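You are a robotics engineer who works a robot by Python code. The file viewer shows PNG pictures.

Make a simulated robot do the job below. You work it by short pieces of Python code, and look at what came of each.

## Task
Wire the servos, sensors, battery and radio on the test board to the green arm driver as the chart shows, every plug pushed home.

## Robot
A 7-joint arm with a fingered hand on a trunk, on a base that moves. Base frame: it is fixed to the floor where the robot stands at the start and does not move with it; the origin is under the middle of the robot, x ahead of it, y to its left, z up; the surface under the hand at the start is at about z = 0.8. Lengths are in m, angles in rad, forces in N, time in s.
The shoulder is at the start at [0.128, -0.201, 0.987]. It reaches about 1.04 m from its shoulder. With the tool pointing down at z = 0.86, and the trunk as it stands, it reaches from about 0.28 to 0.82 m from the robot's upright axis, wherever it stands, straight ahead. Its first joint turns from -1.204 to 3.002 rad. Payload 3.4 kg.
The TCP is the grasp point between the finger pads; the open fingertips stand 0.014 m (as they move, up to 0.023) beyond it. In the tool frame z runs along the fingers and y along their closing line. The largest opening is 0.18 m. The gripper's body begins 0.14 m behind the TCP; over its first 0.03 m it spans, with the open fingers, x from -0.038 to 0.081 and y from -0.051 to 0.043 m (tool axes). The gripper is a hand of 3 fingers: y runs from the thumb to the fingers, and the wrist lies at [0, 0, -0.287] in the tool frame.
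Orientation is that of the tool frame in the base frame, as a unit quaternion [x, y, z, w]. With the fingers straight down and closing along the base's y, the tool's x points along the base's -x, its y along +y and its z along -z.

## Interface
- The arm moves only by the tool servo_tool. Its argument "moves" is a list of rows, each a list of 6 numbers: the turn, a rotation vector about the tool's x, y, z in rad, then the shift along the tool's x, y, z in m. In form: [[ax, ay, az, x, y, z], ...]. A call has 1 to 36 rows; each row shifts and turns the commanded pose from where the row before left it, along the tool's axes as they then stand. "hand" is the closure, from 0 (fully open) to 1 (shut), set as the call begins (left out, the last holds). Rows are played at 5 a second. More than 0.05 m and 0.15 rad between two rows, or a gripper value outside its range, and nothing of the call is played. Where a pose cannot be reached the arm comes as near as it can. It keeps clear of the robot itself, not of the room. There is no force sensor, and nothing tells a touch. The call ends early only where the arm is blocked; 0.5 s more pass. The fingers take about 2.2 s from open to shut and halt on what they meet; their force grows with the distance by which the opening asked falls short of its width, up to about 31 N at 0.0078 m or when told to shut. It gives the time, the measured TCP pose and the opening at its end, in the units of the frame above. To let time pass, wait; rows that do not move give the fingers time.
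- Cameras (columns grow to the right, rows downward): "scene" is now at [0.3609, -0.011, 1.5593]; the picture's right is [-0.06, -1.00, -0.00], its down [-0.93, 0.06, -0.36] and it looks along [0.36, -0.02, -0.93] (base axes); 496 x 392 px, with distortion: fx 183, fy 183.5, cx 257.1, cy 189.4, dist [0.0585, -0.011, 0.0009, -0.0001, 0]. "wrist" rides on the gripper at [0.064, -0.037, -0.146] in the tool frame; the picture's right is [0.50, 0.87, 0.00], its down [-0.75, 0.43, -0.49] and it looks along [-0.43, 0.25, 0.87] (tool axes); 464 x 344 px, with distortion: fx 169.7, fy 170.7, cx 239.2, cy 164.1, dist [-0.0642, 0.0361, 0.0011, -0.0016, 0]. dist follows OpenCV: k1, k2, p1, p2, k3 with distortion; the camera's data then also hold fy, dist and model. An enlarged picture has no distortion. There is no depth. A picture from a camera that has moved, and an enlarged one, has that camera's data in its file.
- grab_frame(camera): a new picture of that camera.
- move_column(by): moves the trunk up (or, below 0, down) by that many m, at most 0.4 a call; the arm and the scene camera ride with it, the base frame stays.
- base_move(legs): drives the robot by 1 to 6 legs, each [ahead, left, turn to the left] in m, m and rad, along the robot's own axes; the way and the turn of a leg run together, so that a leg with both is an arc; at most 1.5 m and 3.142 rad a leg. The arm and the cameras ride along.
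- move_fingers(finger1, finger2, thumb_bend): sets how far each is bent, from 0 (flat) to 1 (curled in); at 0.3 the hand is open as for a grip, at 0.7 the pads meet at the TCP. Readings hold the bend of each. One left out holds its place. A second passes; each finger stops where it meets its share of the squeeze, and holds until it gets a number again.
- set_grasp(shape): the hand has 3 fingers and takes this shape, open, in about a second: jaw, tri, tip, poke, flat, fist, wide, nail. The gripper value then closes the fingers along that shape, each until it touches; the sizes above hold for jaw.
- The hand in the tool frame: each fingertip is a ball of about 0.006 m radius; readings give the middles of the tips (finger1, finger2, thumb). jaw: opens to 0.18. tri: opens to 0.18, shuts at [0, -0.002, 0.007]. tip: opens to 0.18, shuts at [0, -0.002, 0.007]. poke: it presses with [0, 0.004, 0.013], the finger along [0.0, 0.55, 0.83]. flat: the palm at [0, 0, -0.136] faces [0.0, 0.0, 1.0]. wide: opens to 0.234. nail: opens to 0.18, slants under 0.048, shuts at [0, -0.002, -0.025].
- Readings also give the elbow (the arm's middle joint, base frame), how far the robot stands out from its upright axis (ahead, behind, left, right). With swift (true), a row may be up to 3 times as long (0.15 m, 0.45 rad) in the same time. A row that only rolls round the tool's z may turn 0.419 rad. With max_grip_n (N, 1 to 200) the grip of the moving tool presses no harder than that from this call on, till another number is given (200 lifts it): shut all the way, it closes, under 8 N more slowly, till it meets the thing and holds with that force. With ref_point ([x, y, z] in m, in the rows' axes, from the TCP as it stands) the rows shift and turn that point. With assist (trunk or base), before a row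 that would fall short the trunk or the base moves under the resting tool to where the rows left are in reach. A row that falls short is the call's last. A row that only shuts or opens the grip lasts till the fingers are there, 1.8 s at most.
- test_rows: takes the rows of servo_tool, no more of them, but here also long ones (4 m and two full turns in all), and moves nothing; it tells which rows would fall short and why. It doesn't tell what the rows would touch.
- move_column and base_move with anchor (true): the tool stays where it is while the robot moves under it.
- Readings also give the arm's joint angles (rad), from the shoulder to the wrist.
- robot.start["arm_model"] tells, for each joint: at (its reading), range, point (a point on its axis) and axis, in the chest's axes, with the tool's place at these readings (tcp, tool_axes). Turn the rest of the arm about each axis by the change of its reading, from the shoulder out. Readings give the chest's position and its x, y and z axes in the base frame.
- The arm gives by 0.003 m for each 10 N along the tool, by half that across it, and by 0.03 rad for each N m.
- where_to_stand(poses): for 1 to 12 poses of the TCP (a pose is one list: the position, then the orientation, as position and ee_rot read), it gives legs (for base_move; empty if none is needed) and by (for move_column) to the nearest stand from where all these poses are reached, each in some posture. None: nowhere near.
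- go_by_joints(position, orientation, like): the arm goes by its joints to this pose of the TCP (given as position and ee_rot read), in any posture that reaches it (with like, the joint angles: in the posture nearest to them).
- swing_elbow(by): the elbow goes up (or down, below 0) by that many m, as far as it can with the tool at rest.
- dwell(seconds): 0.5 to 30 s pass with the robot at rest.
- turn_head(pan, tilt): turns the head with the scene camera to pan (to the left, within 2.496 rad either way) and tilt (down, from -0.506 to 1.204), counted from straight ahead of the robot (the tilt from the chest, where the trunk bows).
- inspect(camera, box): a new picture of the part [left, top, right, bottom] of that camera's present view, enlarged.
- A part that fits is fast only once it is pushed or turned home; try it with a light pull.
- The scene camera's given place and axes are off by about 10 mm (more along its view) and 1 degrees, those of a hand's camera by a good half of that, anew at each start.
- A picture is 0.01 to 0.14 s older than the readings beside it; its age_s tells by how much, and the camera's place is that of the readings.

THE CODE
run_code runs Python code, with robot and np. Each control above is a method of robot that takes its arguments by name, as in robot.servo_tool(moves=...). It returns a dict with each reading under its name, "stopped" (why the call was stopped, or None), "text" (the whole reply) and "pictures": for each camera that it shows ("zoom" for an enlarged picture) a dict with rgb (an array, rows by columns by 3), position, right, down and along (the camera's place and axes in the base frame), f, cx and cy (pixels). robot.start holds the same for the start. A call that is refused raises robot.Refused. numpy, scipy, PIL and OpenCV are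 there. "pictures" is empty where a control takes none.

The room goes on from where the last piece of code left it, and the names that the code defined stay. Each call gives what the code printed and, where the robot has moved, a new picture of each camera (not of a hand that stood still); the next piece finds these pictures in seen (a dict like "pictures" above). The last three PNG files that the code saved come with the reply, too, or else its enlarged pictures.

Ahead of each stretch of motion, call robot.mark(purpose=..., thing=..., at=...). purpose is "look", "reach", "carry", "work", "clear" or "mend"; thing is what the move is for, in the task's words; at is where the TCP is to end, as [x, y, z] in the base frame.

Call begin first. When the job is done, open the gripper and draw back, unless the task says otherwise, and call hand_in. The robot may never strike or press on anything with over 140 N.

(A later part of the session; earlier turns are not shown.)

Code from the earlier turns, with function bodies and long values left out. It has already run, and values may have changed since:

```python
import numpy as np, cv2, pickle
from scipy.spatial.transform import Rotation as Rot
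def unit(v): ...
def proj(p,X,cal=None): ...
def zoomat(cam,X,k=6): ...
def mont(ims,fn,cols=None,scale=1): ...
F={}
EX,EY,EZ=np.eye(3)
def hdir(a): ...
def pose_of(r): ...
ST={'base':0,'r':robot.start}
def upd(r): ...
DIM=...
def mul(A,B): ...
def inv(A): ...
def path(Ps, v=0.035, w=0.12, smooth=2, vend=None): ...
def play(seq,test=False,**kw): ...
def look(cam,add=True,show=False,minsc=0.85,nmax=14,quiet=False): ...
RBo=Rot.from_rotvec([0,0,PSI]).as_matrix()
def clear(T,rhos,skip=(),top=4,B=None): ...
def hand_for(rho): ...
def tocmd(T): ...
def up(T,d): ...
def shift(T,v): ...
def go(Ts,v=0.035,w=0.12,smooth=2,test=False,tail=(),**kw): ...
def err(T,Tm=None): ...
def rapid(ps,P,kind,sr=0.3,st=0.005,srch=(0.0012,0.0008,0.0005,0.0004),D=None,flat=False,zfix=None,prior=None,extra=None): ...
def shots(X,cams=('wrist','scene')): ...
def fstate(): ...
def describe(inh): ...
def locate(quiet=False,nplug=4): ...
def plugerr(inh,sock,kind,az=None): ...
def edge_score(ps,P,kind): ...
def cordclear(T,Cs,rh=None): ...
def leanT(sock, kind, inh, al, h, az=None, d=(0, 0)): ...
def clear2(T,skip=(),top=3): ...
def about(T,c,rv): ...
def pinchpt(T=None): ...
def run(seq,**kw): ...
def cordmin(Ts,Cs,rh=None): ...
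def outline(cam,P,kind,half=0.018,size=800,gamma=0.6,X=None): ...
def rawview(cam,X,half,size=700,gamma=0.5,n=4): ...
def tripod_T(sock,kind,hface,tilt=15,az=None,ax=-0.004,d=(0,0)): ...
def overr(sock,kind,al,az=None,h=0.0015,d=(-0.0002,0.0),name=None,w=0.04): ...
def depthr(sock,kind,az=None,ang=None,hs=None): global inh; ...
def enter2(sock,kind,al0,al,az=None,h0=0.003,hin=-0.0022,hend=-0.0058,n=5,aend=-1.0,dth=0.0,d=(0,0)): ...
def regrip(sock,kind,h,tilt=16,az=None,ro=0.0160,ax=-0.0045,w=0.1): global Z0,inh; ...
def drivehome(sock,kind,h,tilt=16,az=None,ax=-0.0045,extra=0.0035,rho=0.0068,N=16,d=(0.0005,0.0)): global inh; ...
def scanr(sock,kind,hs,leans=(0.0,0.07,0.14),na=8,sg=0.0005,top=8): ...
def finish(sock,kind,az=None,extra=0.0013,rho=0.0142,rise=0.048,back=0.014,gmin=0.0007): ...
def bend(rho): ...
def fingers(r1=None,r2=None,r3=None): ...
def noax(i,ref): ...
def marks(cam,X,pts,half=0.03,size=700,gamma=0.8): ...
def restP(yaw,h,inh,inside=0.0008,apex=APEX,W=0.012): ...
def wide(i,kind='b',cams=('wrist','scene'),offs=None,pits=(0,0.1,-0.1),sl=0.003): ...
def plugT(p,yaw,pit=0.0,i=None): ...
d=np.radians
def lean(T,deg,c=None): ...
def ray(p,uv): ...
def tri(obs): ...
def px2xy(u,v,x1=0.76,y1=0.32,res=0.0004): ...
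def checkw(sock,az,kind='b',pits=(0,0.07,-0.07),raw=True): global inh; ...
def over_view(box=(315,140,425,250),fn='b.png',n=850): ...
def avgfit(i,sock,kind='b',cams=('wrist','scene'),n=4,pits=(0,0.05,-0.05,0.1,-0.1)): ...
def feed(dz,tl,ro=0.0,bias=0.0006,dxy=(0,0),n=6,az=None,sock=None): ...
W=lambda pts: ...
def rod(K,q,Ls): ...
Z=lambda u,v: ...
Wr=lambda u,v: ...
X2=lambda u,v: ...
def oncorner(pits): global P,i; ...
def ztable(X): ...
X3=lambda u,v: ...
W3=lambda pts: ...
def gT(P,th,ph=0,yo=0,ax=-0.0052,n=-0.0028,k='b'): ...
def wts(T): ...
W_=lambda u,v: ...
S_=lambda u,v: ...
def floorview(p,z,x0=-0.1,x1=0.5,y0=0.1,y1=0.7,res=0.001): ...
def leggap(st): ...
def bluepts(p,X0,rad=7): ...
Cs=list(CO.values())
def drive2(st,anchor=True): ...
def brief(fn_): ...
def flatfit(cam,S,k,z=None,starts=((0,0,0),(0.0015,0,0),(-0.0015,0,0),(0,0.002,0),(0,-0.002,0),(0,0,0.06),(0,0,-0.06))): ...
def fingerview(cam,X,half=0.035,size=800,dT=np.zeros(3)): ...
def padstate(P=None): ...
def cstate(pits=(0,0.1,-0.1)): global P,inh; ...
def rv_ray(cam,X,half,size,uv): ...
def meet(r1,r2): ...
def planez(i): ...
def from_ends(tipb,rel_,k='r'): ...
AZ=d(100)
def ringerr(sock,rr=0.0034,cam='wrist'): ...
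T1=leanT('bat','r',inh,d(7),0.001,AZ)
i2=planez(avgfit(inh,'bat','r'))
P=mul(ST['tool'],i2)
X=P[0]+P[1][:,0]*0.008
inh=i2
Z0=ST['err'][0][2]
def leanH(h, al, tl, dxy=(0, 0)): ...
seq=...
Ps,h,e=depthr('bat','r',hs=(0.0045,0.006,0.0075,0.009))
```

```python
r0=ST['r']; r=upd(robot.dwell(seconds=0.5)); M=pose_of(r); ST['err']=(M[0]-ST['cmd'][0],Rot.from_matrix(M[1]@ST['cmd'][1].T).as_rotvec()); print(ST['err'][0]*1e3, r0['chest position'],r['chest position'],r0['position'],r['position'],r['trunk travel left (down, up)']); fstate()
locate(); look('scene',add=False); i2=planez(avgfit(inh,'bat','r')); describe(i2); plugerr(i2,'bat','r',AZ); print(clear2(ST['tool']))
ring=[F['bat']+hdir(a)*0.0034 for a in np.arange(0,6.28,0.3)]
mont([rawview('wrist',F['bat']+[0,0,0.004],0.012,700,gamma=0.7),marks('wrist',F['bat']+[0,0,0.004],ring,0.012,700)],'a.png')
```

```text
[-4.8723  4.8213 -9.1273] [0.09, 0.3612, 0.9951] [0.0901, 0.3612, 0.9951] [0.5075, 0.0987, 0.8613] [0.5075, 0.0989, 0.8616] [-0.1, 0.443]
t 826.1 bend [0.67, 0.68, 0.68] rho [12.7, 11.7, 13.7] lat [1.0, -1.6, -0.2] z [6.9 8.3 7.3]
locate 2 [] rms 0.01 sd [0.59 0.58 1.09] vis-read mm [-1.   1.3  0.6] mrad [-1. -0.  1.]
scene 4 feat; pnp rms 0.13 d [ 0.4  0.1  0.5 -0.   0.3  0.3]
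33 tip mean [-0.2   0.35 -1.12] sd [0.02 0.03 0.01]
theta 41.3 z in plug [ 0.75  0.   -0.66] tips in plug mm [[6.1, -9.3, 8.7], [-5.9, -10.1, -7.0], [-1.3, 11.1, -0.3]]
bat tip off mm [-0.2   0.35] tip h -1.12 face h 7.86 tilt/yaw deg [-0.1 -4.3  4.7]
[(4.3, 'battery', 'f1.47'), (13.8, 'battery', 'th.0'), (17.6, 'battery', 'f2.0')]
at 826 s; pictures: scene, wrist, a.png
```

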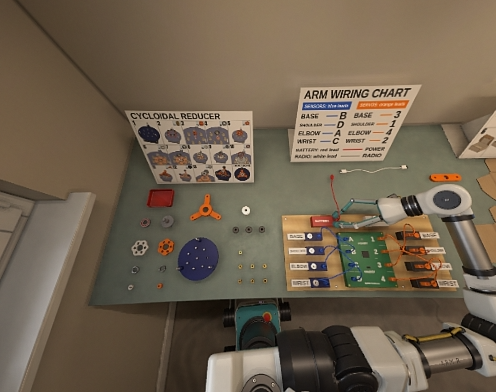

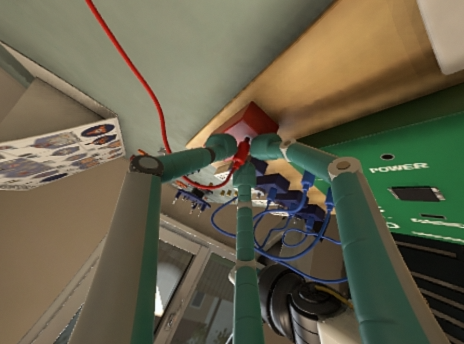

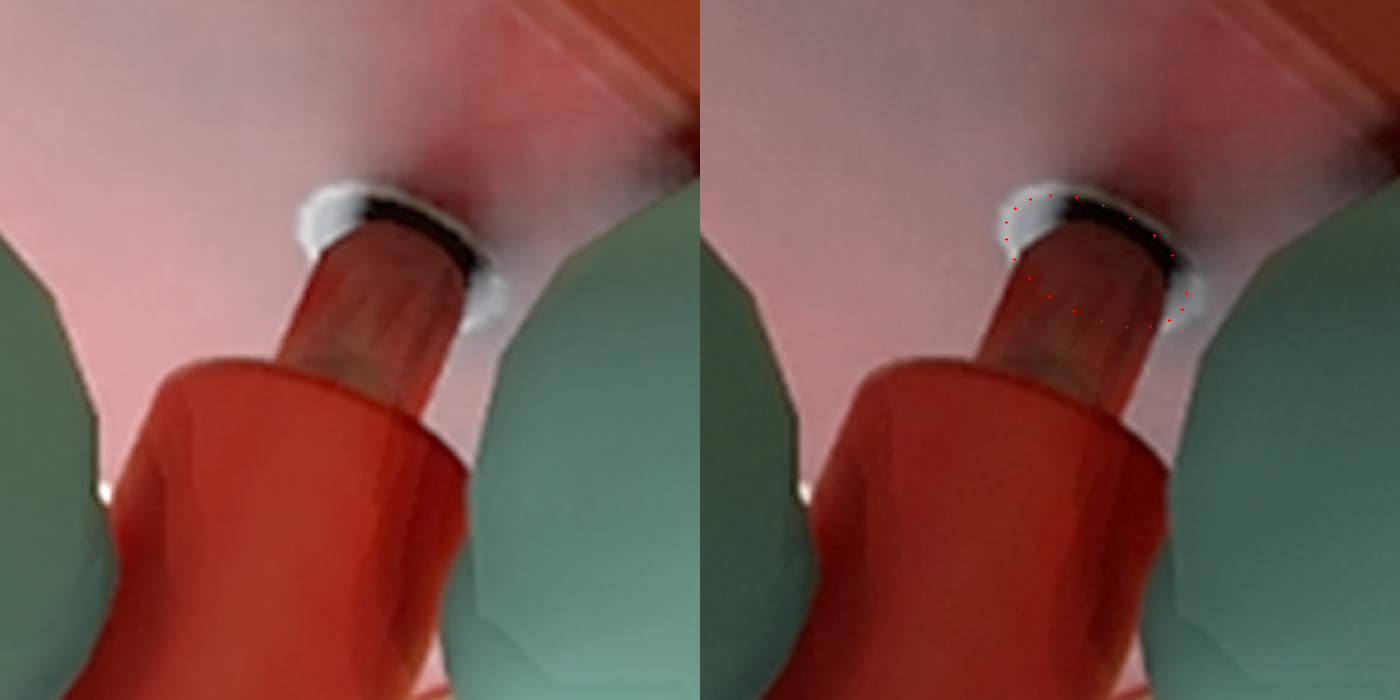

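```python
inh=i2; Z0=ST['err'][0][2]-0.0005
def feed2(dz,tl,dxy=(0,0),n=5,axp=-0.002):
    A=ST['tool']; P=mul(A,inh); c=P[0]+P[1][:,0]*axp; w=np.cross(EZ,unit(A[1][:,2]*[1,1,0]))
    return [shift(about(A,c,w*tl*k),-EZ*dz*k+RBo@np.r_[dxy,0]*min(1,1.5*k)) for k in np.arange(1,n+1)/n]
def stater(sock='bat',hs=(0.0,0.002,0.004,0.006,0.0075)):
    global Ps,h,e,inh
    fstate(); print('arm gives',round((ST['err'][0][2]-Z0)*1e3,1),'chest',ST['r']['chest position']); Ps,h,e=depthr(sock,'r',hs=hs); inh=planez(inh); describe(inh)
    print('tool centre in plug',((np.array([0,0,0.007])-inh[0])@inh[1]*1e3).round(1),'tilt',round(np.degrees(np.arccos(-ST['tool'][1][2,2])),1),'az',round(np.degrees(np.arctan2(ST['tool'][1][1,2],ST['tool'][1][0,2]))))
seq=feed2(0.0022,d(8),(0.0018,0)); print(clear2(seq[-1])); run(seq,max_grip_n=9); stater(hs=(0.004,0.0055,0.007,0.008))
```

```text
[(4.2, 'battery', 'f1.0'), (11.5, 'battery', 'th.0'), (14.4, 'battery', 'f2.0')]
rows 5 t 827.7 read-cmd mm [-6.8  3.5 -7.6] mrad [ 3.  5. -3.] gap 0.0062 bend [0.68, 0.68, 0.68] elbow z 0.9903
t 827.7 bend [0.68, 0.68, 0.68] rho [11.1, 11.1, 13.8] lat [-0.5, -0.5, -1.3] z [8.4 7.  8.6]
arm gives 2.0 chest [0.09, 0.3613, 0.9951]
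locate 2 ['snlB', 'snlE'] rms 0.18 sd [0.15 0.13 0.3 ] vis-read mm [ 0.4  1.6 -0.7] mrad [ 1. -1.  1.]
bat face h 7.51 expected 6.0 tilt [ 4.3 -1.8] [110, 66] [(122, np.float64(7.5)), (121, np.float64(7.5)), (120, np.float64(7.5)), (118, np.float64(7.6)), (117, np.float64(7.6)), (116, np.float64(7.4))]
rear off mm [ 1.94 -0.67] gap if upright 7.52
theta 31.4 z in plug [ 0.85 -0.1  -0.51] tips in plug mm [[7.9, -3.9, 11.1], [-2.7, -13.1, -2.0], [-0.4, 7.9, -5.4]]
[(3.9, 'battery', 'f1.0'), (10.6, 'battery', 'th.0'), (15.5, 'battery', 'f2.0')]
theta 31.4 z in plug [ 0.85  0.   -0.52] tips in plug mm [[7.9, -6.0, 10.2], [-2.7, -12.5, -4.6], [-0.4, 8.8, -3.8]]
tool centre in plug [ 1.  -4.   1.5] tilt 33.2 az 100
at 828 s; pictures: scene, wrist, a.png
```

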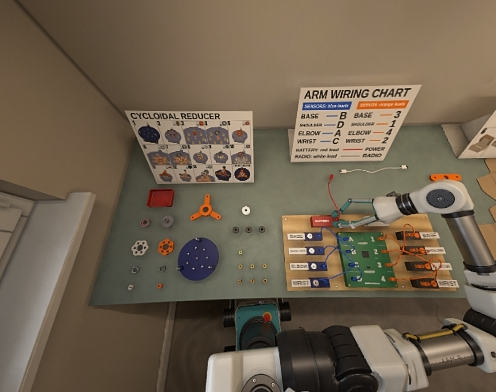

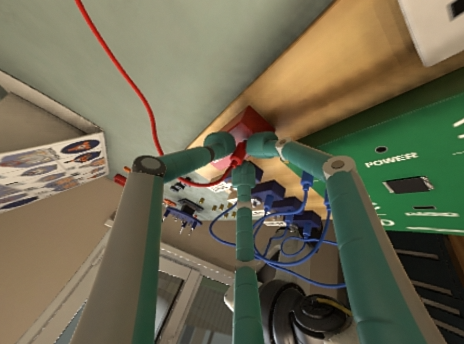

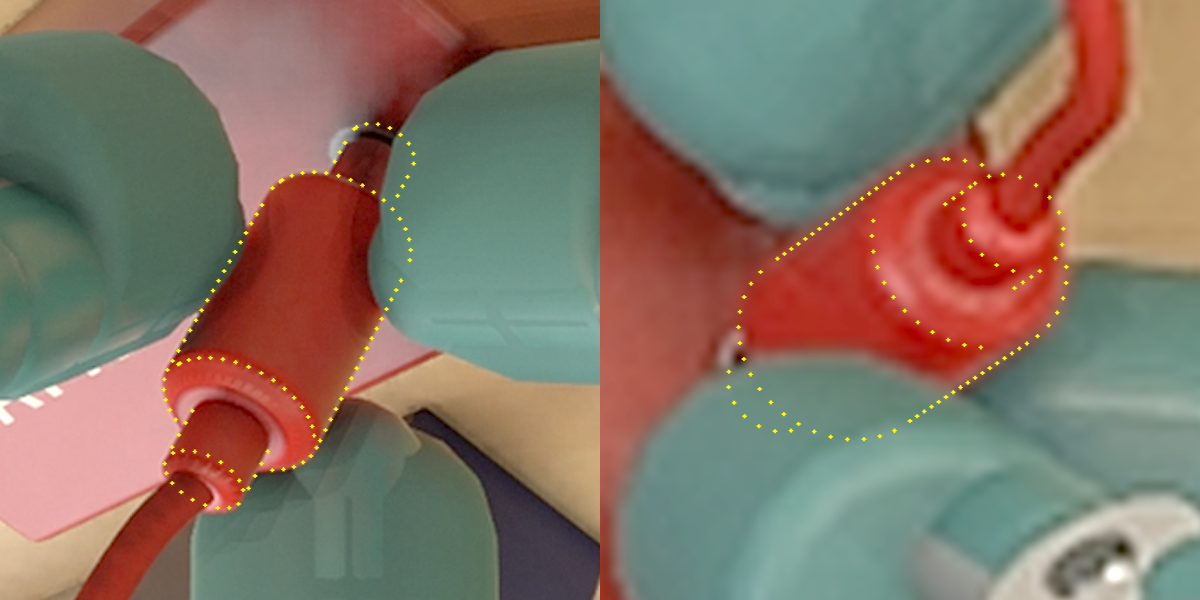

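```python
seq=feed2(0.0,d(17),(-0.0010,0.0004),n=6,axp=-0.0012); print(clear2(seq[-1]),cordclear(seq[-1],Cs,[0.012]*3),play([tocmd(T) for T in seq],test=True)); run(seq); stater(hs=(0.0055,0.007,0.008))
```

```text
[(6.9, 'battery', 'f1.0'), (10.2, 'battery', 'th.0'), (13.6, 'battery', 'f2.0')] (np.float64(25.4), 'f2.23', np.float64(203.5)) every row is in reach
rows 6 t 829.9 read-cmd mm [-4.7  4.1 -7.8] mrad [-4.  0. -5.] gap 0.005 bend [0.68, 0.67, 0.68] elbow z 1.0256
t 829.9 bend [0.68, 0.67, 0.68] rho [12.5, 12.0, 11.1] lat [0.8, 0.0, -0.3] z [7.1 7.9 8. ]
arm gives 1.9 chest [0.0903, 0.3616, 0.995]
locate 2 ['snlB'] rms 0.17 sd [0.17 0.28 0.47] vis-read mm [-0.5  1.1 -0.9] mrad [2. 3. 1.]
bat face h 9.25 expected 7.6 tilt [-1.9 -0.7] [56, 62] [(60, np.float64(9.3)), (59, np.float64(7.9)), (58, np.float64(9.3)), (57, np.float64(7.5)), (56, np.float64(10.4)), (56, np.float64(9.7))]
rear off mm [-0.78 -0.32] gap if upright 9.25
theta 15.4 z in plug [ 0.96 -0.12 -0.23] tips in plug mm [[5.2, -2.9, 14.5], [0.5, -12.0, -3.7], [3.2, 7.7, -3.5]]
[(7.6, 'battery', 'f1.0'), (10.4, 'battery', 'th.0'), (12.6, 'battery', 'f2.0')]
theta 15.4 z in plug [ 0.96  0.   -0.27] tips in plug mm [[5.2, -9.3, 11.5], [0.5, -8.9, -8.8], [3.2, 8.5, 0.5]]
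tool centre in plug [ 2.3 -2.6  1.3] tilt 15.8 az 100
at 836 s; pictures: scene, wrist, a.png
```

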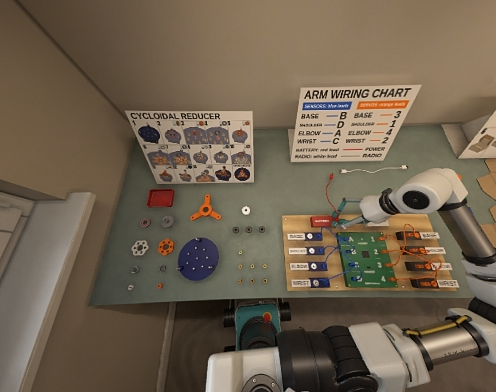

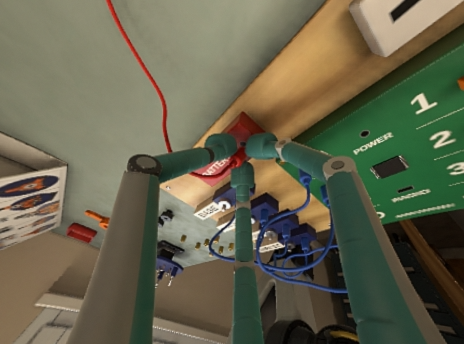

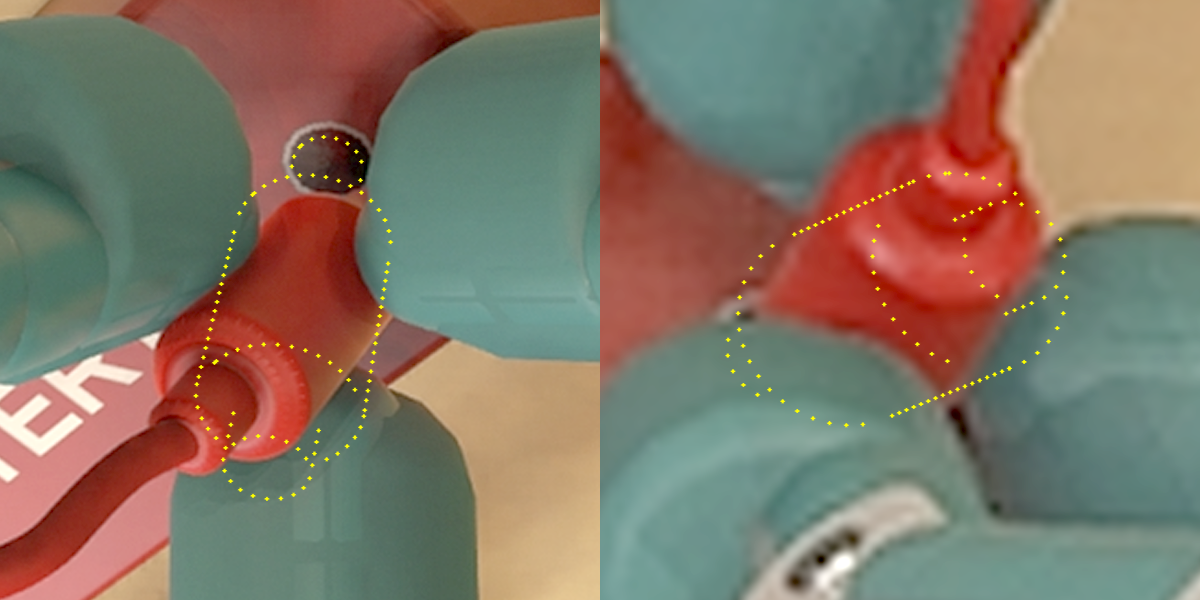

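```python
P0=mul(ST['tool'],inh); ps=shots(P0[0],('wrist','scene')); ST['parts']=(0,2); out=[]
for p in ps: p.pop('occ',None)
for tl_ in (15,25):
  for a in (0,20,45):
    for o in ((0,0,0),(0.001,0,-0.001),(0,-0.001,-0.002)):
        S=about(shift(P0,o),P0[0],hdir(d(a+90))*d(tl_)); Pc,info,E=rapid(ps,S,'r',sr=0.3,st=0.006,srch=(0.002,0.0012,0.0008,0.0005,0.0004)); out.append((edge_score(ps,Pc,'r'),Pc,info))
out.sort(key=lambda a:-a[0]); print([(round(o[0]),o[2]['n']) for o in out[:6]]); P=out[0][1]; i2=planez(mul(inv(ST['tool']),P)); describe(i2); plugerr(i2,'bat','r',AZ)
print('axis in board',(RBo.T@P[1][:,0]).round(2))
X=P[0]; mont([outline('wrist',P,'r',0.026,700,X=X),outline('scene',P,'r',0.03,700,X=X)],'a.png')
```

```text
[(108, [84, 67]), (107, [86, 66]), (106, [87, 66]), (106, [81, 70]), (106, [84, 67]), (105, [84, 66])]
theta 25.0 z in plug [ 0.91  0.   -0.42] tips in plug mm [[9.2, 3.1, 13.4], [4.0, -12.3, 0.4], [1.3, 6.5, -5.7]]
bat tip off mm [-4.99 -1.21] tip h 1.83 face h 10.46 tilt/yaw deg [ -9.6  13.9 -38.6]
axis in board [-0.27 -0.08 -0.96]
at 836 s; pictures: a.png
```

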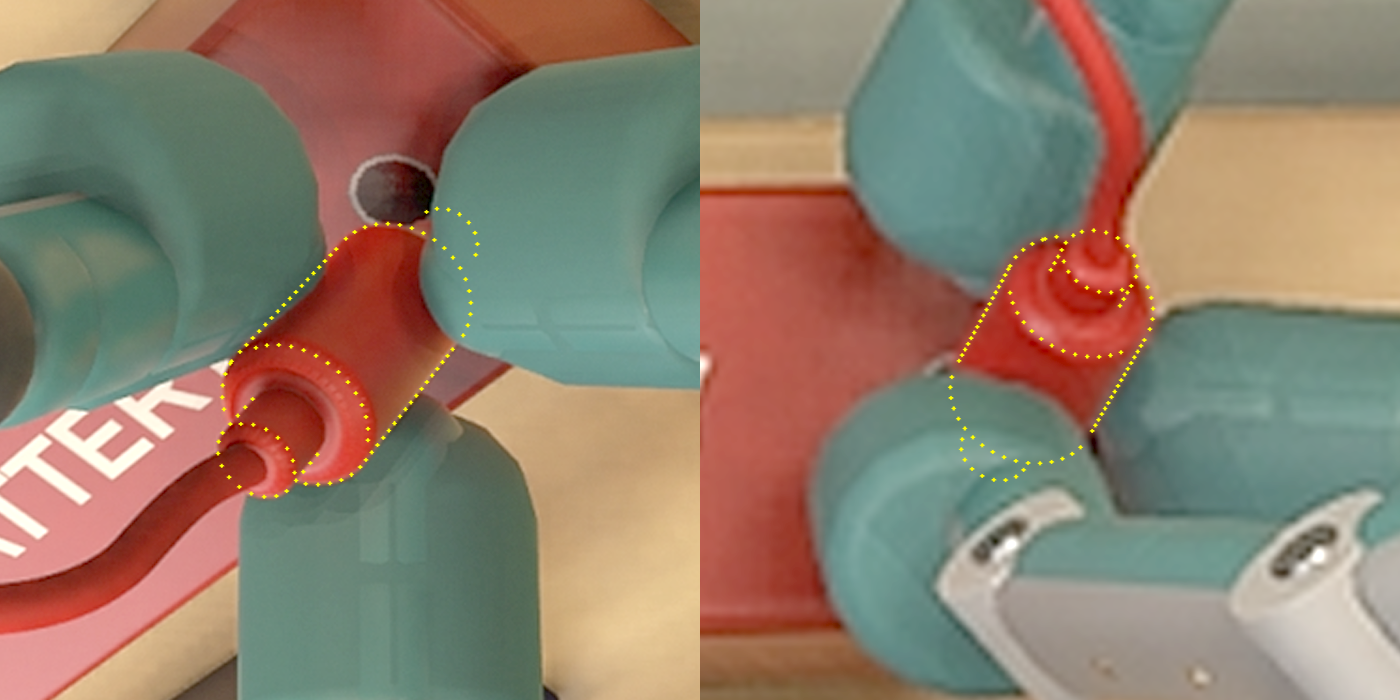

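```python
inh=i2; robot.mark(purpose='mend',thing='firm up the grip on the red plug and bring its pin back to the battery jack',at=[float(x) for x in ST['tool'][0]])
print(hand_for(0.0068),hand_for(0.004),hand_for(0.0095))
play([up(ST['cmd'],0.0015)],hand=1.0,max_grip_n=11); fstate(); print(ST['r']['shape'],ST['r']['finger_gap']); locate(); look('scene',add=False,quiet=True)
def freefit2(i,k='r',tls=(0,10,20),offs=((0,0,0),(0.001,0,-0.001),(0,-0.001,-0.002),(0,0,0.002)),cams=('wrist','scene')):
    P0=mul(ST['tool'],i); ps=shots(P0[0],cams); ST['parts']=(0,2); out=[]
    for p in ps: p.pop('occ',None)
    for t in tls:
      for a in (np.arange(4)*np.pi/2 if t else [0]):
        for o in offs:
            S=about(shift(P0,o),P0[0],P0[1]@np.array([0,np.cos(a),np.sin(a)])*d(t)); Pc,info,E=rapid(ps,S,k,sr=0.3,st=0.006,srch=(0.002,0.0012,0.0008,0.0005,0.0004)); out.append((edge_score(ps,Pc,k),Pc,info))
    out.sort(key=lambda a:-a[0]); print([(round(o[0]),o[2]['n']) for o in out[:5]]); P=out[0][1]; i=planez(mul(inv(ST['tool']),P)); describe(i)
    mont([outline('wrist',P,k,0.024,650),outline('scene',P,k,0.028,650)],'a.png'); return i
inh=freefit2(inh); plugerr(inh,'bat','r',AZ); print(clear2(ST['tool']))
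```

```text
0.9855555555555555 1.0166666666666666 0.9555555555555556
rows 1 t 836.9 read-cmd mm [-5.2  4.8 -7.6] mrad [-4.  0. -5.] gap 0.0107 bend [0.7, 0.68, 0.67] elbow z 1.0273
t 836.9 bend [0.7, 0.68, 0.67] rho [8.6, 10.9, 11.6] lat [0.2, -0.7, -0.4] z [5.7 5.9 7.2]
jaw 0.0107
locate 2 ['snlB'] rms 0.02 sd [0.17 0.28 0.47] vis-read mm [-0.1  1.3 -1. ] mrad [2. 3. 1.]
[(78, [62, 60]), (74, [65, 59]), (71, [68, 59]), (64, [53, 62]), (62, [55, 59])]
theta 17.6 z in plug [ 0.95  0.   -0.3 ] tips in plug mm [[5.4, 3.3, 10.6], [2.7, -10.1, 1.4], [1.7, 8.1, -6.2]]
bat tip off mm [-4.9   1.76] tip h 3.77 face h 12.59 tilt/yaw deg [ -2.5  11.4 -38.1]
[(11.5, 'battery', 'f1.0'), (12.7, 'battery', 'th.0'), (15.8, 'battery', 'f2.0')]
at 838 s; pictures: scene, wrist, a.png
```

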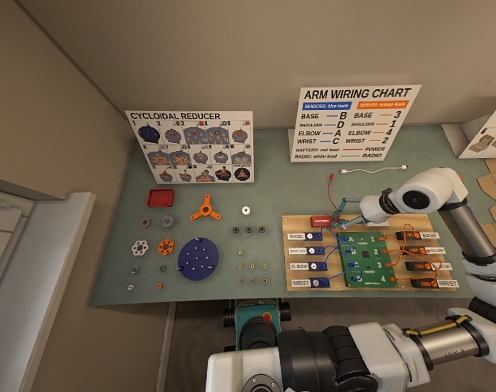

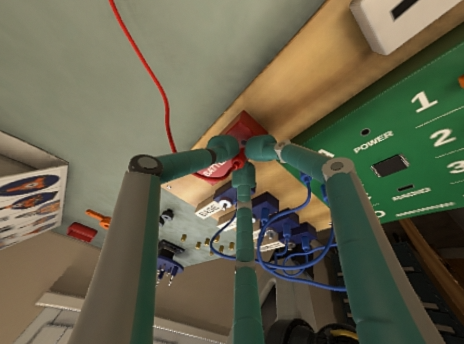

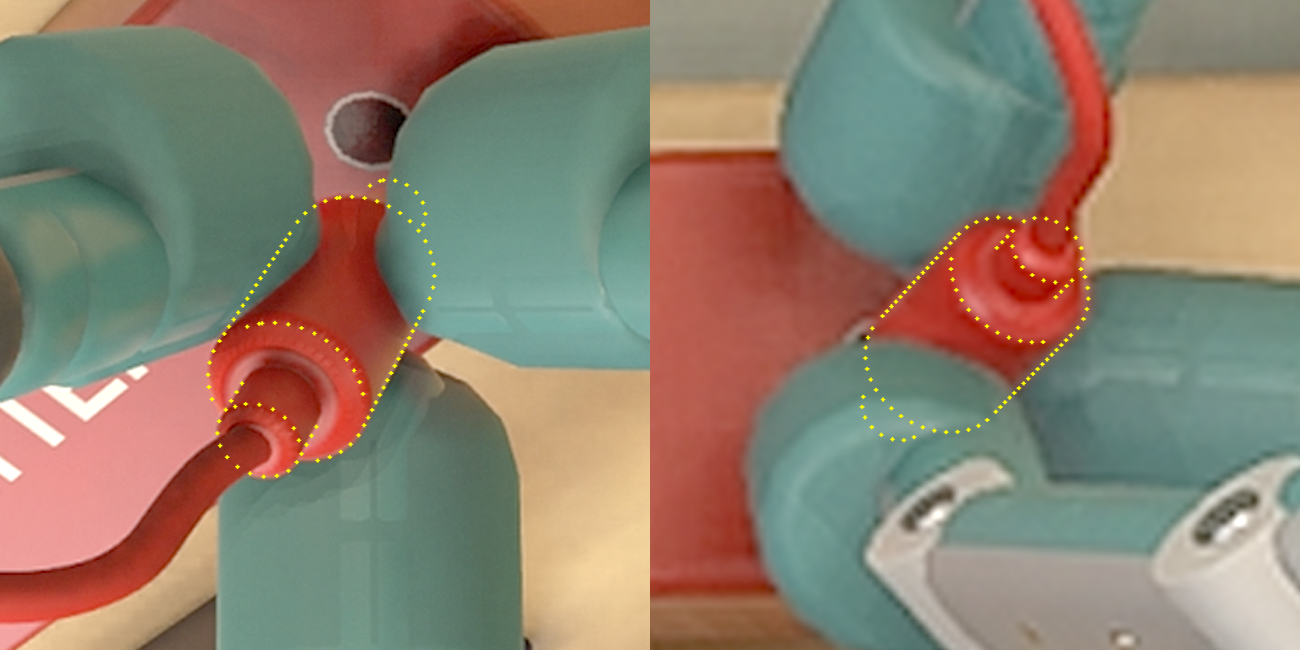

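```python
def upr(sock,k,h,dxy=(0,0)):
    A=ST['tool']; P=mul(A,inh); a=P[1][:,0]; w=np.cross(a,-EZ); T=about(A,P[0],unit(w)*np.arcsin(np.linalg.norm(w))); Q=mul(T,inh)
    return shift(T,F[sock]+EZ*h+RBo@np.r_[dxy,0]-(Q[0]+Q[1][:,0]*(DIM[k]['L']/2+DIM[k]['tl'])))
T1=upr('bat','r',0.001); Tm=up(T1,0.002); print(np.degrees(np.arctan2(T1[1][1,2],T1[1][0,2])),clear2(T1),clear2(up(T1,-0.007)),cordclear(up(T1,-0.008),Cs,[0.011]*3),cordmin([Tm,T1],Cs,[0.011]*3)); t_=go([Tm,T1],v=0.004,w=0.06,smooth=1,test=True); print(t_)
if t_.startswith('every') and cordclear(up(T1,-0.008),Cs,[0.011]*3)[0]>2:
    go([Tm,T1],v=0.004,w=0.06,smooth=1); fstate(); locate(); look('scene',add=False,quiet=True)
    i2=planez(avgfit(inh,'bat','r')); describe(i2); plugerr(i2,'bat','r',AZ); print(clear2(ST['tool']))
    P=mul(ST['tool'],i2); X=P[0]+P[1][:,0]*0.006; mont([outline('wrist',P,'r',0.022,650,X=X),outline('scene',P,'r',0.026,650,X=X)],'a.png')
```

```text
61.76498981781244 [(8.6, 'battery', 'f1.0'), (11.6, 'battery', 'f2.0'), (12.3, 'battery', 'th.0')] [(1.6, 'battery', 'f1.0'), (4.6, 'battery', 'f2.0'), (5.3, 'battery', 'th.0')] (np.float64(6.2), 'f2.30', np.float64(204.25)) (10.2, 'f2.30', 3)
every row is in reach
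rows 6 t 839.1 read-cmd mm [-6.6  4.5 -6.5] mrad [-2.  6. -4.] gap 0.0107 bend [0.7, 0.68, 0.67] elbow z 0.9988
t 839.1 bend [0.7, 0.68, 0.67] rho [8.6, 9.8, 12.1] lat [0.2, 0.7, 0.6] z [5.7 6.7 6.9]
locate 2 ['batT', 'snlB', 'snlS'] rms 0.19 sd [0.17 0.2  0.27] vis-read mm [ 1.   0.7 -1.6] mrad [ 1.  0. -1.]
41 tip mean [-0.33 -0.98  1.39] sd [0.03 0.05 0.03]
theta 18.4 z in plug [ 0.95  0.   -0.32] tips in plug mm [[5.5, 3.1, 10.8], [3.0, -8.8, 0.2], [1.3, 9.0, -5.6]]
bat tip off mm [-0.33 -0.98] tip h 1.39 face h 10.38 tilt/yaw deg [ -0.8   0.3 -38.1]
[(9.1, 'battery', 'f1.0'), (11.2, 'battery', 'f2.0'), (13.2, 'battery', 'th.0')]
at 839 s; pictures: scene, wrist, a.png
```

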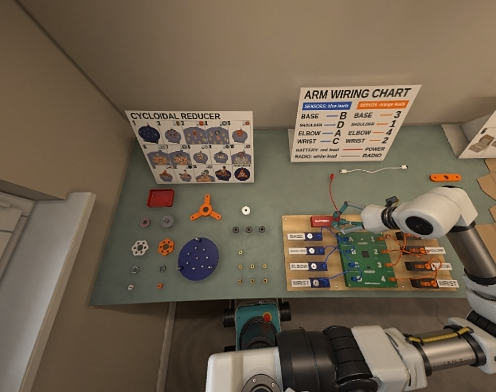

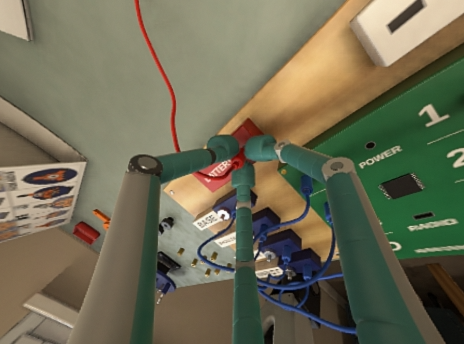

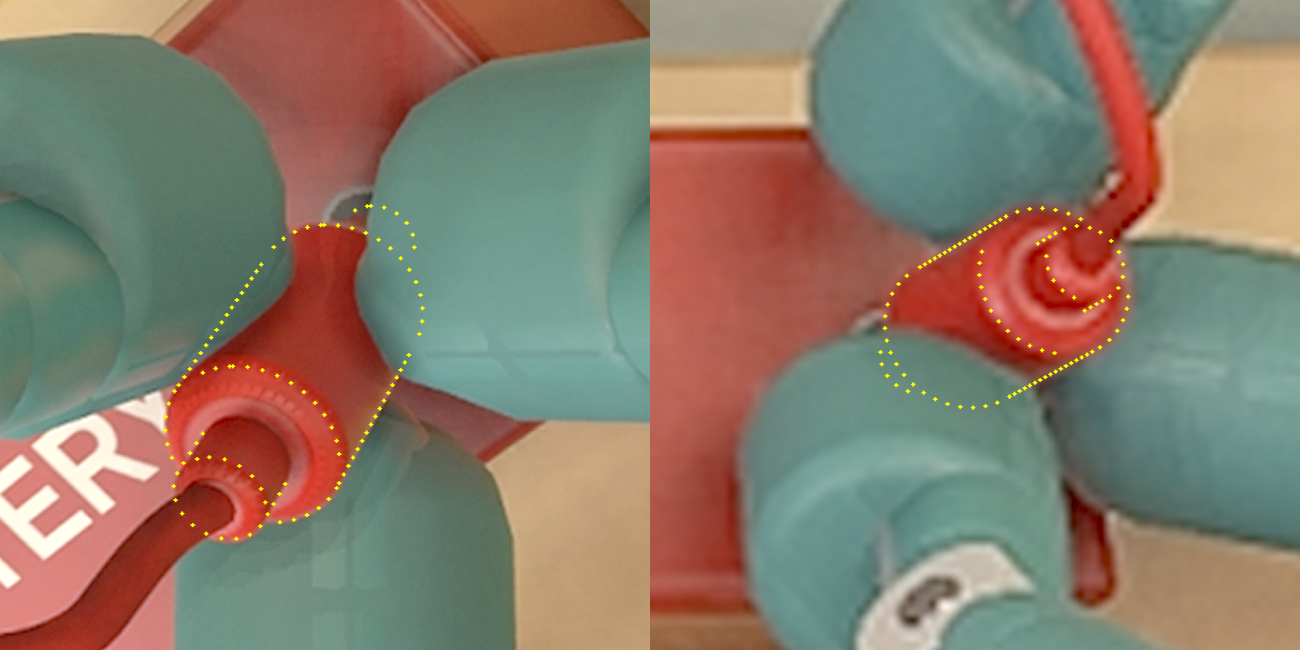

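```python
inh=i2; Z0=ST['err'][0][2]; robot.mark(purpose='work',thing='push the red plug into the battery',at=[float(x) for x in upr('bat','r',-0.007)[0]])
seq=[upr('bat','r',h_) for h_ in (0.001,0.0,-0.0012,-0.0024,-0.0036,-0.0048,-0.006)]
run(seq,max_grip_n=16); stater(hs=(0.003,0.0045,0.006,0.0075))
```

```text
rows 7 t 841.2 read-cmd mm [-7.6  3.1 -5.6] mrad [-3.  6. -3.] gap 0.0121 bend [0.7, 0.69, 0.67] elbow z 0.9928
t 841.2 bend [0.7, 0.69, 0.67] rho [5.8, 9.1, 11.5] lat [-0.2, -0.2, -0.1] z [6.  6.4 5.7]
arm gives 1.0 chest [0.0895, 0.3616, 0.9952]
locate 2 ['snlB', 'snlS'] rms 0.31 sd [0.19 0.24 0.44] vis-read mm [ 0.8  1.7 -1.2] mrad [ 1.  1. -1.]
bat face h 5.56 expected 4.3 tilt [-0.4 -0.4] [64, 55] [(74, np.float64(5.6)), (74, np.float64(5.6)), (73, np.float64(5.5)), (73, np.float64(5.5)), (72, np.float64(5.6)), (71, np.float64(5.5))]
rear off mm [-0.46 -0.18] gap if upright 5.57
theta 17.8 z in plug [ 0.95  0.09 -0.29] tips in plug mm [[6.0, -0.7, 8.8], [4.2, -9.1, -1.0], [1.5, 8.6, -2.2]]
[(3.5, 'battery', 'f1.0'), (5.4, 'battery', 'f2.0'), (8.2, 'battery', 'th.0')]
theta 17.8 z in plug [ 0.95  0.   -0.31] tips in plug mm [[6.0, 1.9, 8.7], [4.2, -9.0, 1.8], [1.5, 7.5, -4.6]]
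tool centre in plug [ 5.3 -0.   3.2] tilt 18.3 az 62
at 841 s; pictures: scene, wrist, a.png
```

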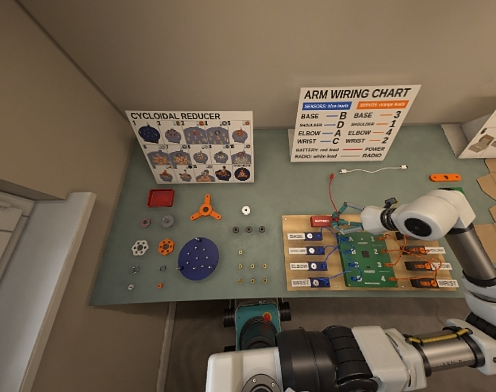

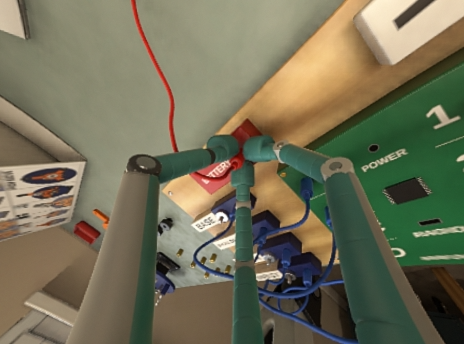

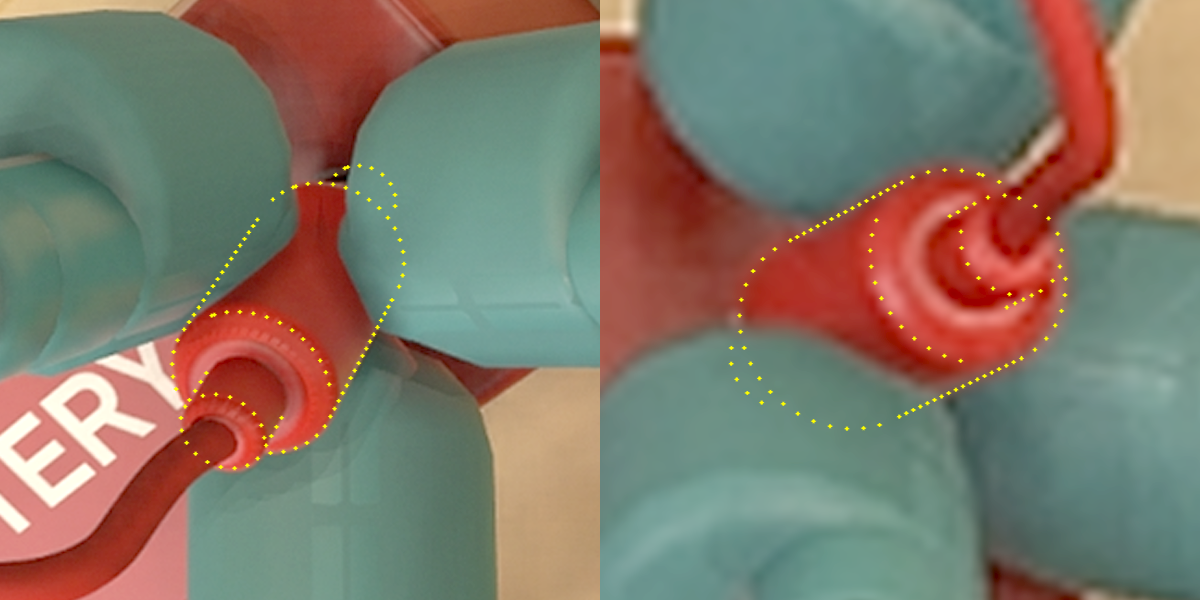

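```python
A=ST['tool']; run([shift(A,RBo@np.array([0.0003,0.0001,-z])) for z in (0.001,0.002,0.0031)]); stater(hs=(0.001,0.0025,0.004,0.0055))
```

```text
rows 3 t 842.0 read-cmd mm [-6.1  4.1 -3.5] mrad [-4.  6. -2.] gap 0.0122 bend [0.7, 0.69, 0.67] elbow z 0.9928
t 842.0 bend [0.7, 0.69, 0.67] rho [5.8, 9.1, 12.3] lat [-0.2, -0.2, -0.0] z [6.  6.4 7.5]
arm gives 3.1 chest [0.0886, 0.3634, 0.9948]
locate 2 ['snlB', 'snlS'] rms 0.23 sd [0.18 0.23 0.43] vis-read mm [-0.5  0.6 -1.6] mrad [ 2.  1. -1.]
bat face h 4.38 expected 4.1 tilt [ 0.9 -1. ] [55, 57] [(69, np.float64(4.4)), (69, np.float64(4.5)), (68, np.float64(4.3)), (67, np.float64(4.6)), (66, np.float64(4.4)), (66, np.float64(4.4))]
rear off mm [ 0.29 -0.45] gap if upright 4.38
theta 18.1 z in plug [ 0.95  0.12 -0.29] tips in plug mm [[6.3, -0.6, 8.8], [4.7, -9.0, -1.0], [3.0, 9.5, -3.0]]
[(2.0, 'battery', 'f1.0'), (4.0, 'battery', 'f2.0'), (5.2, 'battery', 'th.0')]
theta 18.1 z in plug [ 0.95  0.   -0.31] tips in plug mm [[6.3, 2.7, 8.4], [4.7, -8.8, 2.4], [3.0, 7.7, -6.3]]
tool centre in plug [5.6 0.3 3.1] tilt 18.4 az 62
at 842 s; pictures: scene, wrist, a.png
```

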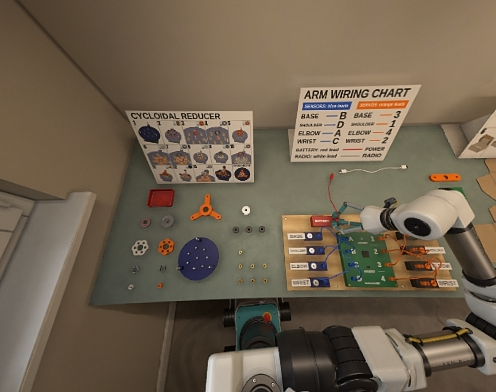

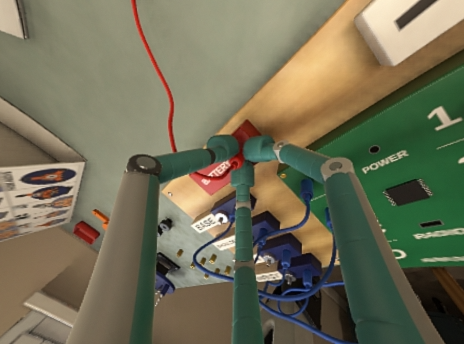

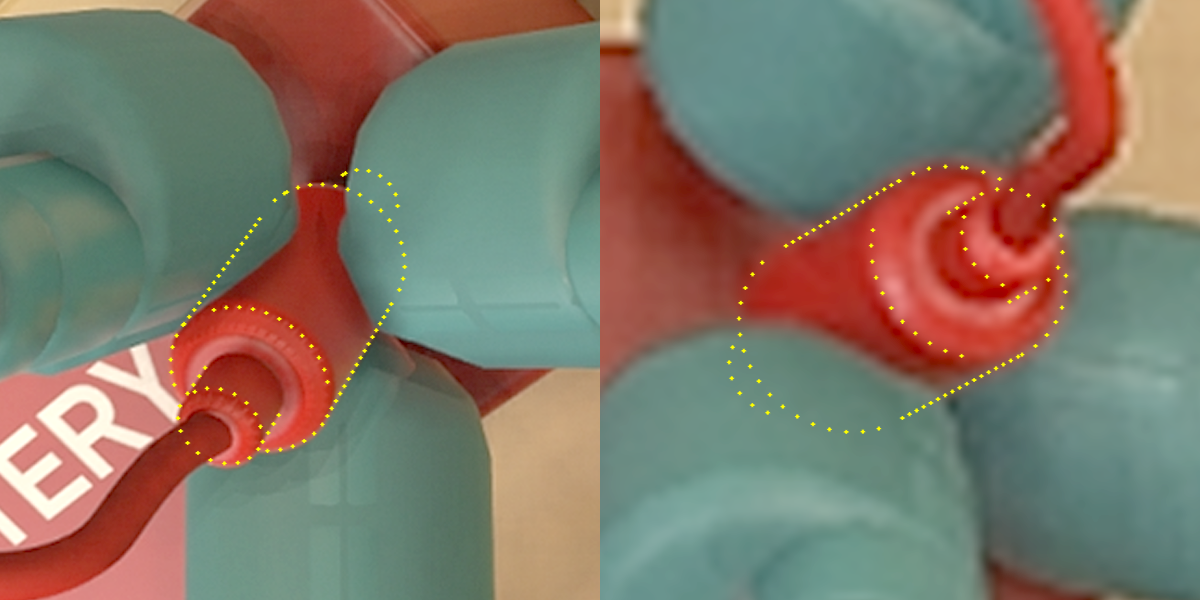

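```python
AZ=d(70); A=ST['tool']; Ps_=mul(A,inh); T3=tripod_T('bat','r',h,14,AZ,-0.005); g=0.0028
print(clear(T3,[0.016]*3,top=2),cordclear(T3,Cs,[0.016]*3),cordclear(up(T3,-h-0.002),Cs,[0.0105]*3))
seq=[up(A,g),up(A,g+0.0003)]+path([up(A,g+0.0003),up(T3,g)],0.005,0.08,1); print(play([tocmd(T) for T in seq],test=True))
run(seq,hand=hand_for(0.016),max_grip_n=7); fstate(); Z0=ST['err'][0][2]; locate(); err(T3); inh=planez(mul(inv(ST['tool']),Ps_))
Ps,h,e=depthr('bat','r',ang=0.1,hs=(h-0.001,h+0.001,h+0.003))
```

```text
[(9.6, 'battery', 'f1.0'), (30.5, 'driver', 'f1.47')] (np.float64(17.2), 'f2.30', np.float64(108.75)) (np.float64(17.6), 'f2.30', np.float64(108.75))
every row is in reach
rows 7 t 843.9 read-cmd mm [-6.2  4.2 -5.9] mrad [-2. -2.  1.] gap 0.0214 bend [0.66, 0.66, 0.65] elbow z 1.018
t 843.9 bend [0.66, 0.66, 0.65] rho [16.2, 17.4, 15.7] lat [0.0, 1.2, 0.7] z [6.8 6.7 6.6]
locate 2 ['snlB'] rms 0.13 sd [0.22 0.31 0.52] vis-read mm [ 0.1  0.6 -2.1] mrad [ 1.  1. -1.]
tool-aim mm [ 0.48  0.19 -0.02] mrad [-1. -8.  3.]
locate 2 ['snlB'] rms 0.13 sd [0.22 0.31 0.52] vis-read mm [ 0.1  0.6 -2.1] mrad [ 1.  1. -1.]
bat face h 4.59 expected 4.4 tilt [0.9 1.1] [60, 59] [(75, np.float64(4.6)), (73, np.float64(4.6)), (73, np.float64(4.6)), (72, np.float64(4.5)), (59, np.float64(5.9)), (59, np.float64(5.8))]
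rear off mm [0.47 0.19] gap if upright 4.59
theta 15.6 z in plug [ 0.96  0.01 -0.27] tips in plug mm [[-0.6, 0.2, 15.5], [-7.5, -14.4, -9.4], [-7.3, 14.0, -7.0]]
[(9.7, 'battery', 'f1.0'), (15.7, 'battery', 'f2.0'), (15.8, 'battery', 'th.0')]
at 844 s; pictures: scene, wrist, a.png
```

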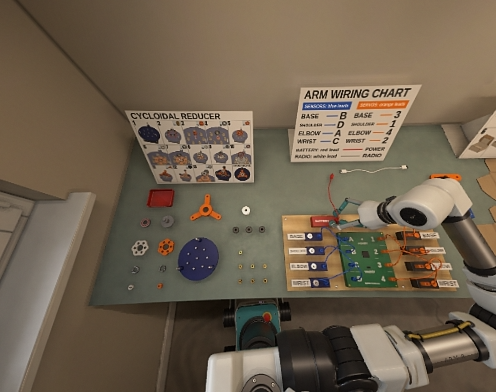

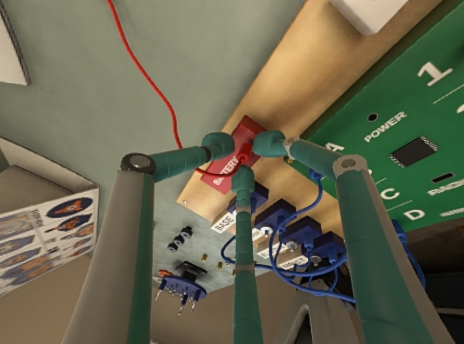

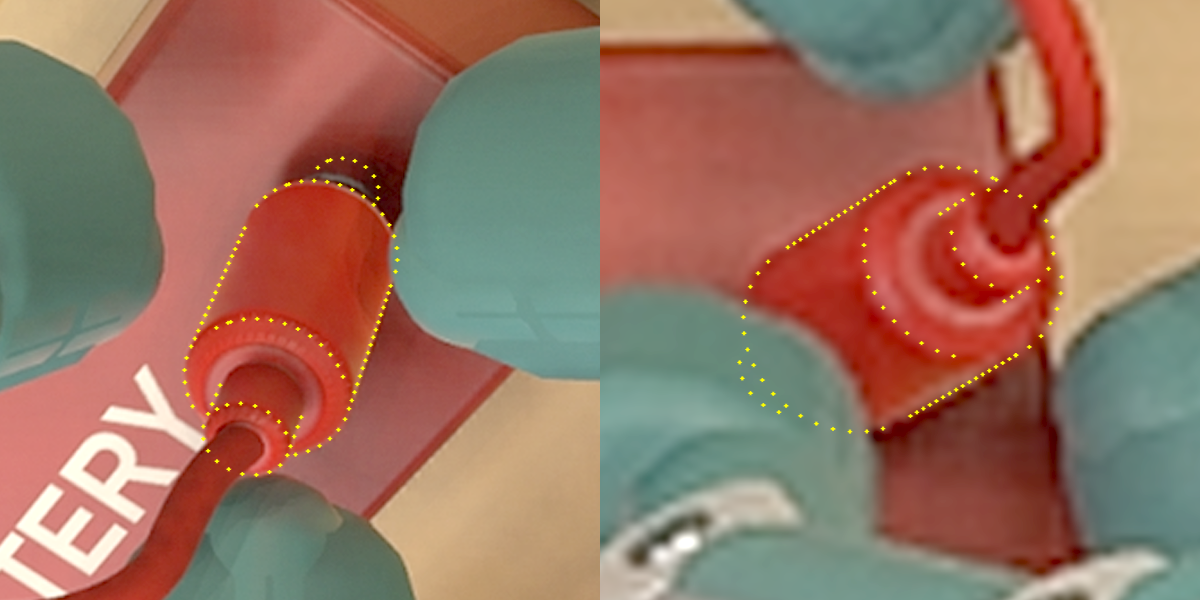

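```python
A=ST['tool']; run([shift(A,RBo@np.array([0.0,0.0,0.0]))],hand=hand_for(0.0068),max_grip_n=16); fstate()
dz=h+0.0008+0.0042; n=7; A=ST['tool']; run([up(A,-z) for z in np.arange(1,n+1)*dz/n]); stater(hs=(-0.001,0.0005,0.002,0.0035))
```

```text
rows 1 t 845.2 read-cmd mm [-6.4  3.8 -7.2] mrad [-5. -2. -2.] gap 0.0108 bend [0.69, 0.69, 0.68] elbow z 1.018
t 845.2 bend [0.69, 0.69, 0.68] rho [9.4, 9.8, 8.5] lat [0.7, 0.1, -0.0] z [7.  7.9 5.9]
rows 7 t 847.2 read-cmd mm [-6.4  4.2 -3.9] mrad [-5. -2. -2.] gap 0.0117 bend [0.69, 0.69, 0.67] elbow z 1.0124
t 847.2 bend [0.69, 0.69, 0.67] rho [8.1, 9.7, 8.5] lat [0.5, 1.6, -0.0] z [6.2 6.6 5.9]
arm gives 2.0 chest [0.0894, 0.3622, 0.9947]
locate 2 ['snlB'] rms 0.06 sd [0.19 0.29 0.5 ] vis-read mm [ 0.2  0.2 -1.2] mrad [3. 1. 0.]
bat face h 0.12 expected -2.1 tilt [ 0.3 -0. ] [49, 57] [(67, np.float64(0.1)), (62, np.float64(0.6)), (53, np.float64(2.6)), (52, np.float64(2.4)), (50, np.float64(3.5)), (47, np.float64(2.7))]
rear off mm [ 0.17 -0.32] gap if upright 0.12
theta 14.2 z in plug [ 0.97  0.01 -0.25] tips in plug mm [[-1.3, -0.4, 7.8], [-4.3, -7.5, -6.1], [-4.7, 7.5, -4.0]]
[(5.5, 'battery', 'f1.0'), (8.2, 'battery', 'f2.0'), (8.9, 'battery', 'th.0')]
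theta 14.2 z in plug [ 0.97  0.   -0.25] tips in plug mm [[-1.3, -0.0, 7.8], [-4.3, -7.8, -5.7], [-4.7, 7.3, -4.4]]
tool centre in plug [-2.5  0.1 -0.2] tilt 14.1 az 68
at 847 s; pictures: scene, wrist, a.png
```

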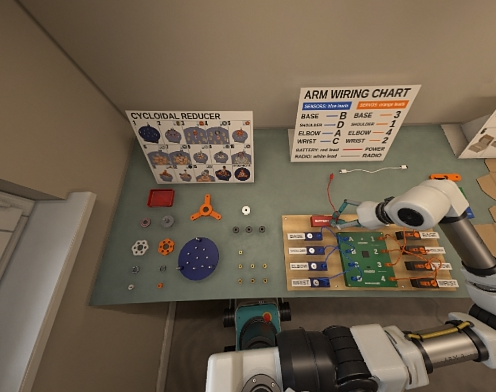

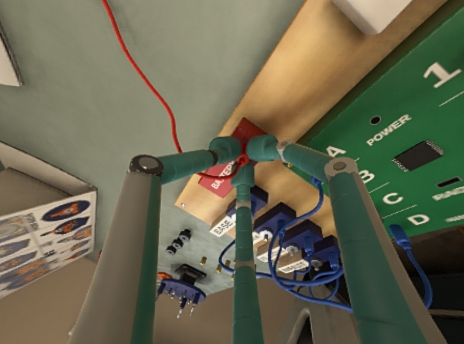

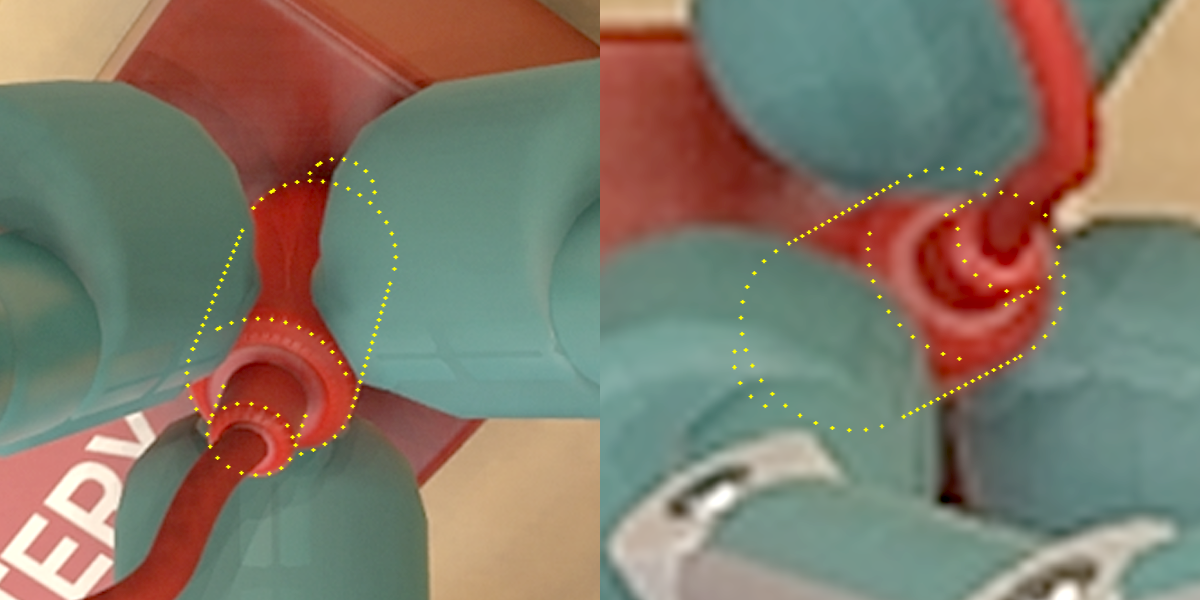

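```python
Z0=-0.0068; A=ST['tool']; run([up(A,-0.001),up(A,-0.002)],max_grip_n=18); stater(hs=(-0.001,0.0003,0.0015))
```

```text
rows 2 t 848.0 read-cmd mm [-6.6  3.7 -2.4] mrad [-2. -2. -2.] gap 0.0116 bend [0.69, 0.69, 0.67] elbow z 1.0139
t 848.0 bend [0.69, 0.69, 0.67] rho [9.8, 9.5, 8.5] lat [0.4, -0.6, -0.0] z [5.8 6.  5.9]
arm gives 4.4 chest [0.0892, 0.3623, 0.9949]
locate 2 ['snlB'] rms 0.1 sd [0.19 0.29 0.5 ] vis-read mm [ 0.6  0.8 -1.4] mrad [-0.  1.  0.]
bat face h 0.01 expected -0.5 tilt [ 0.4 -0.6] [47, 50] [(62, np.float64(0.0)), (51, np.float64(1.8)), (51, np.float64(0.9))]
rear off mm [ 0.33 -0.63] gap if upright 0.02
theta 13.8 z in plug [ 0.97  0.02 -0.24] tips in plug mm [[-0.8, -0.3, 9.3], [-3.8, -8.5, -4.3], [-4.2, 7.4, -4.3]]
[(4.8, 'battery', 'f1.0'), (8.1, 'battery', 'f2.0'), (8.2, 'battery', 'th.0')]
theta 13.8 z in plug [ 0.97  0.   -0.24] tips in plug mm [[-0.8, 0.4, 9.3], [-3.8, -8.8, -3.7], [-4.2, 7.0, -4.9]]
tool centre in plug [-2.   0.  -0.5] tilt 14.1 az 68
at 848 s; pictures: scene, wrist, a.png
```

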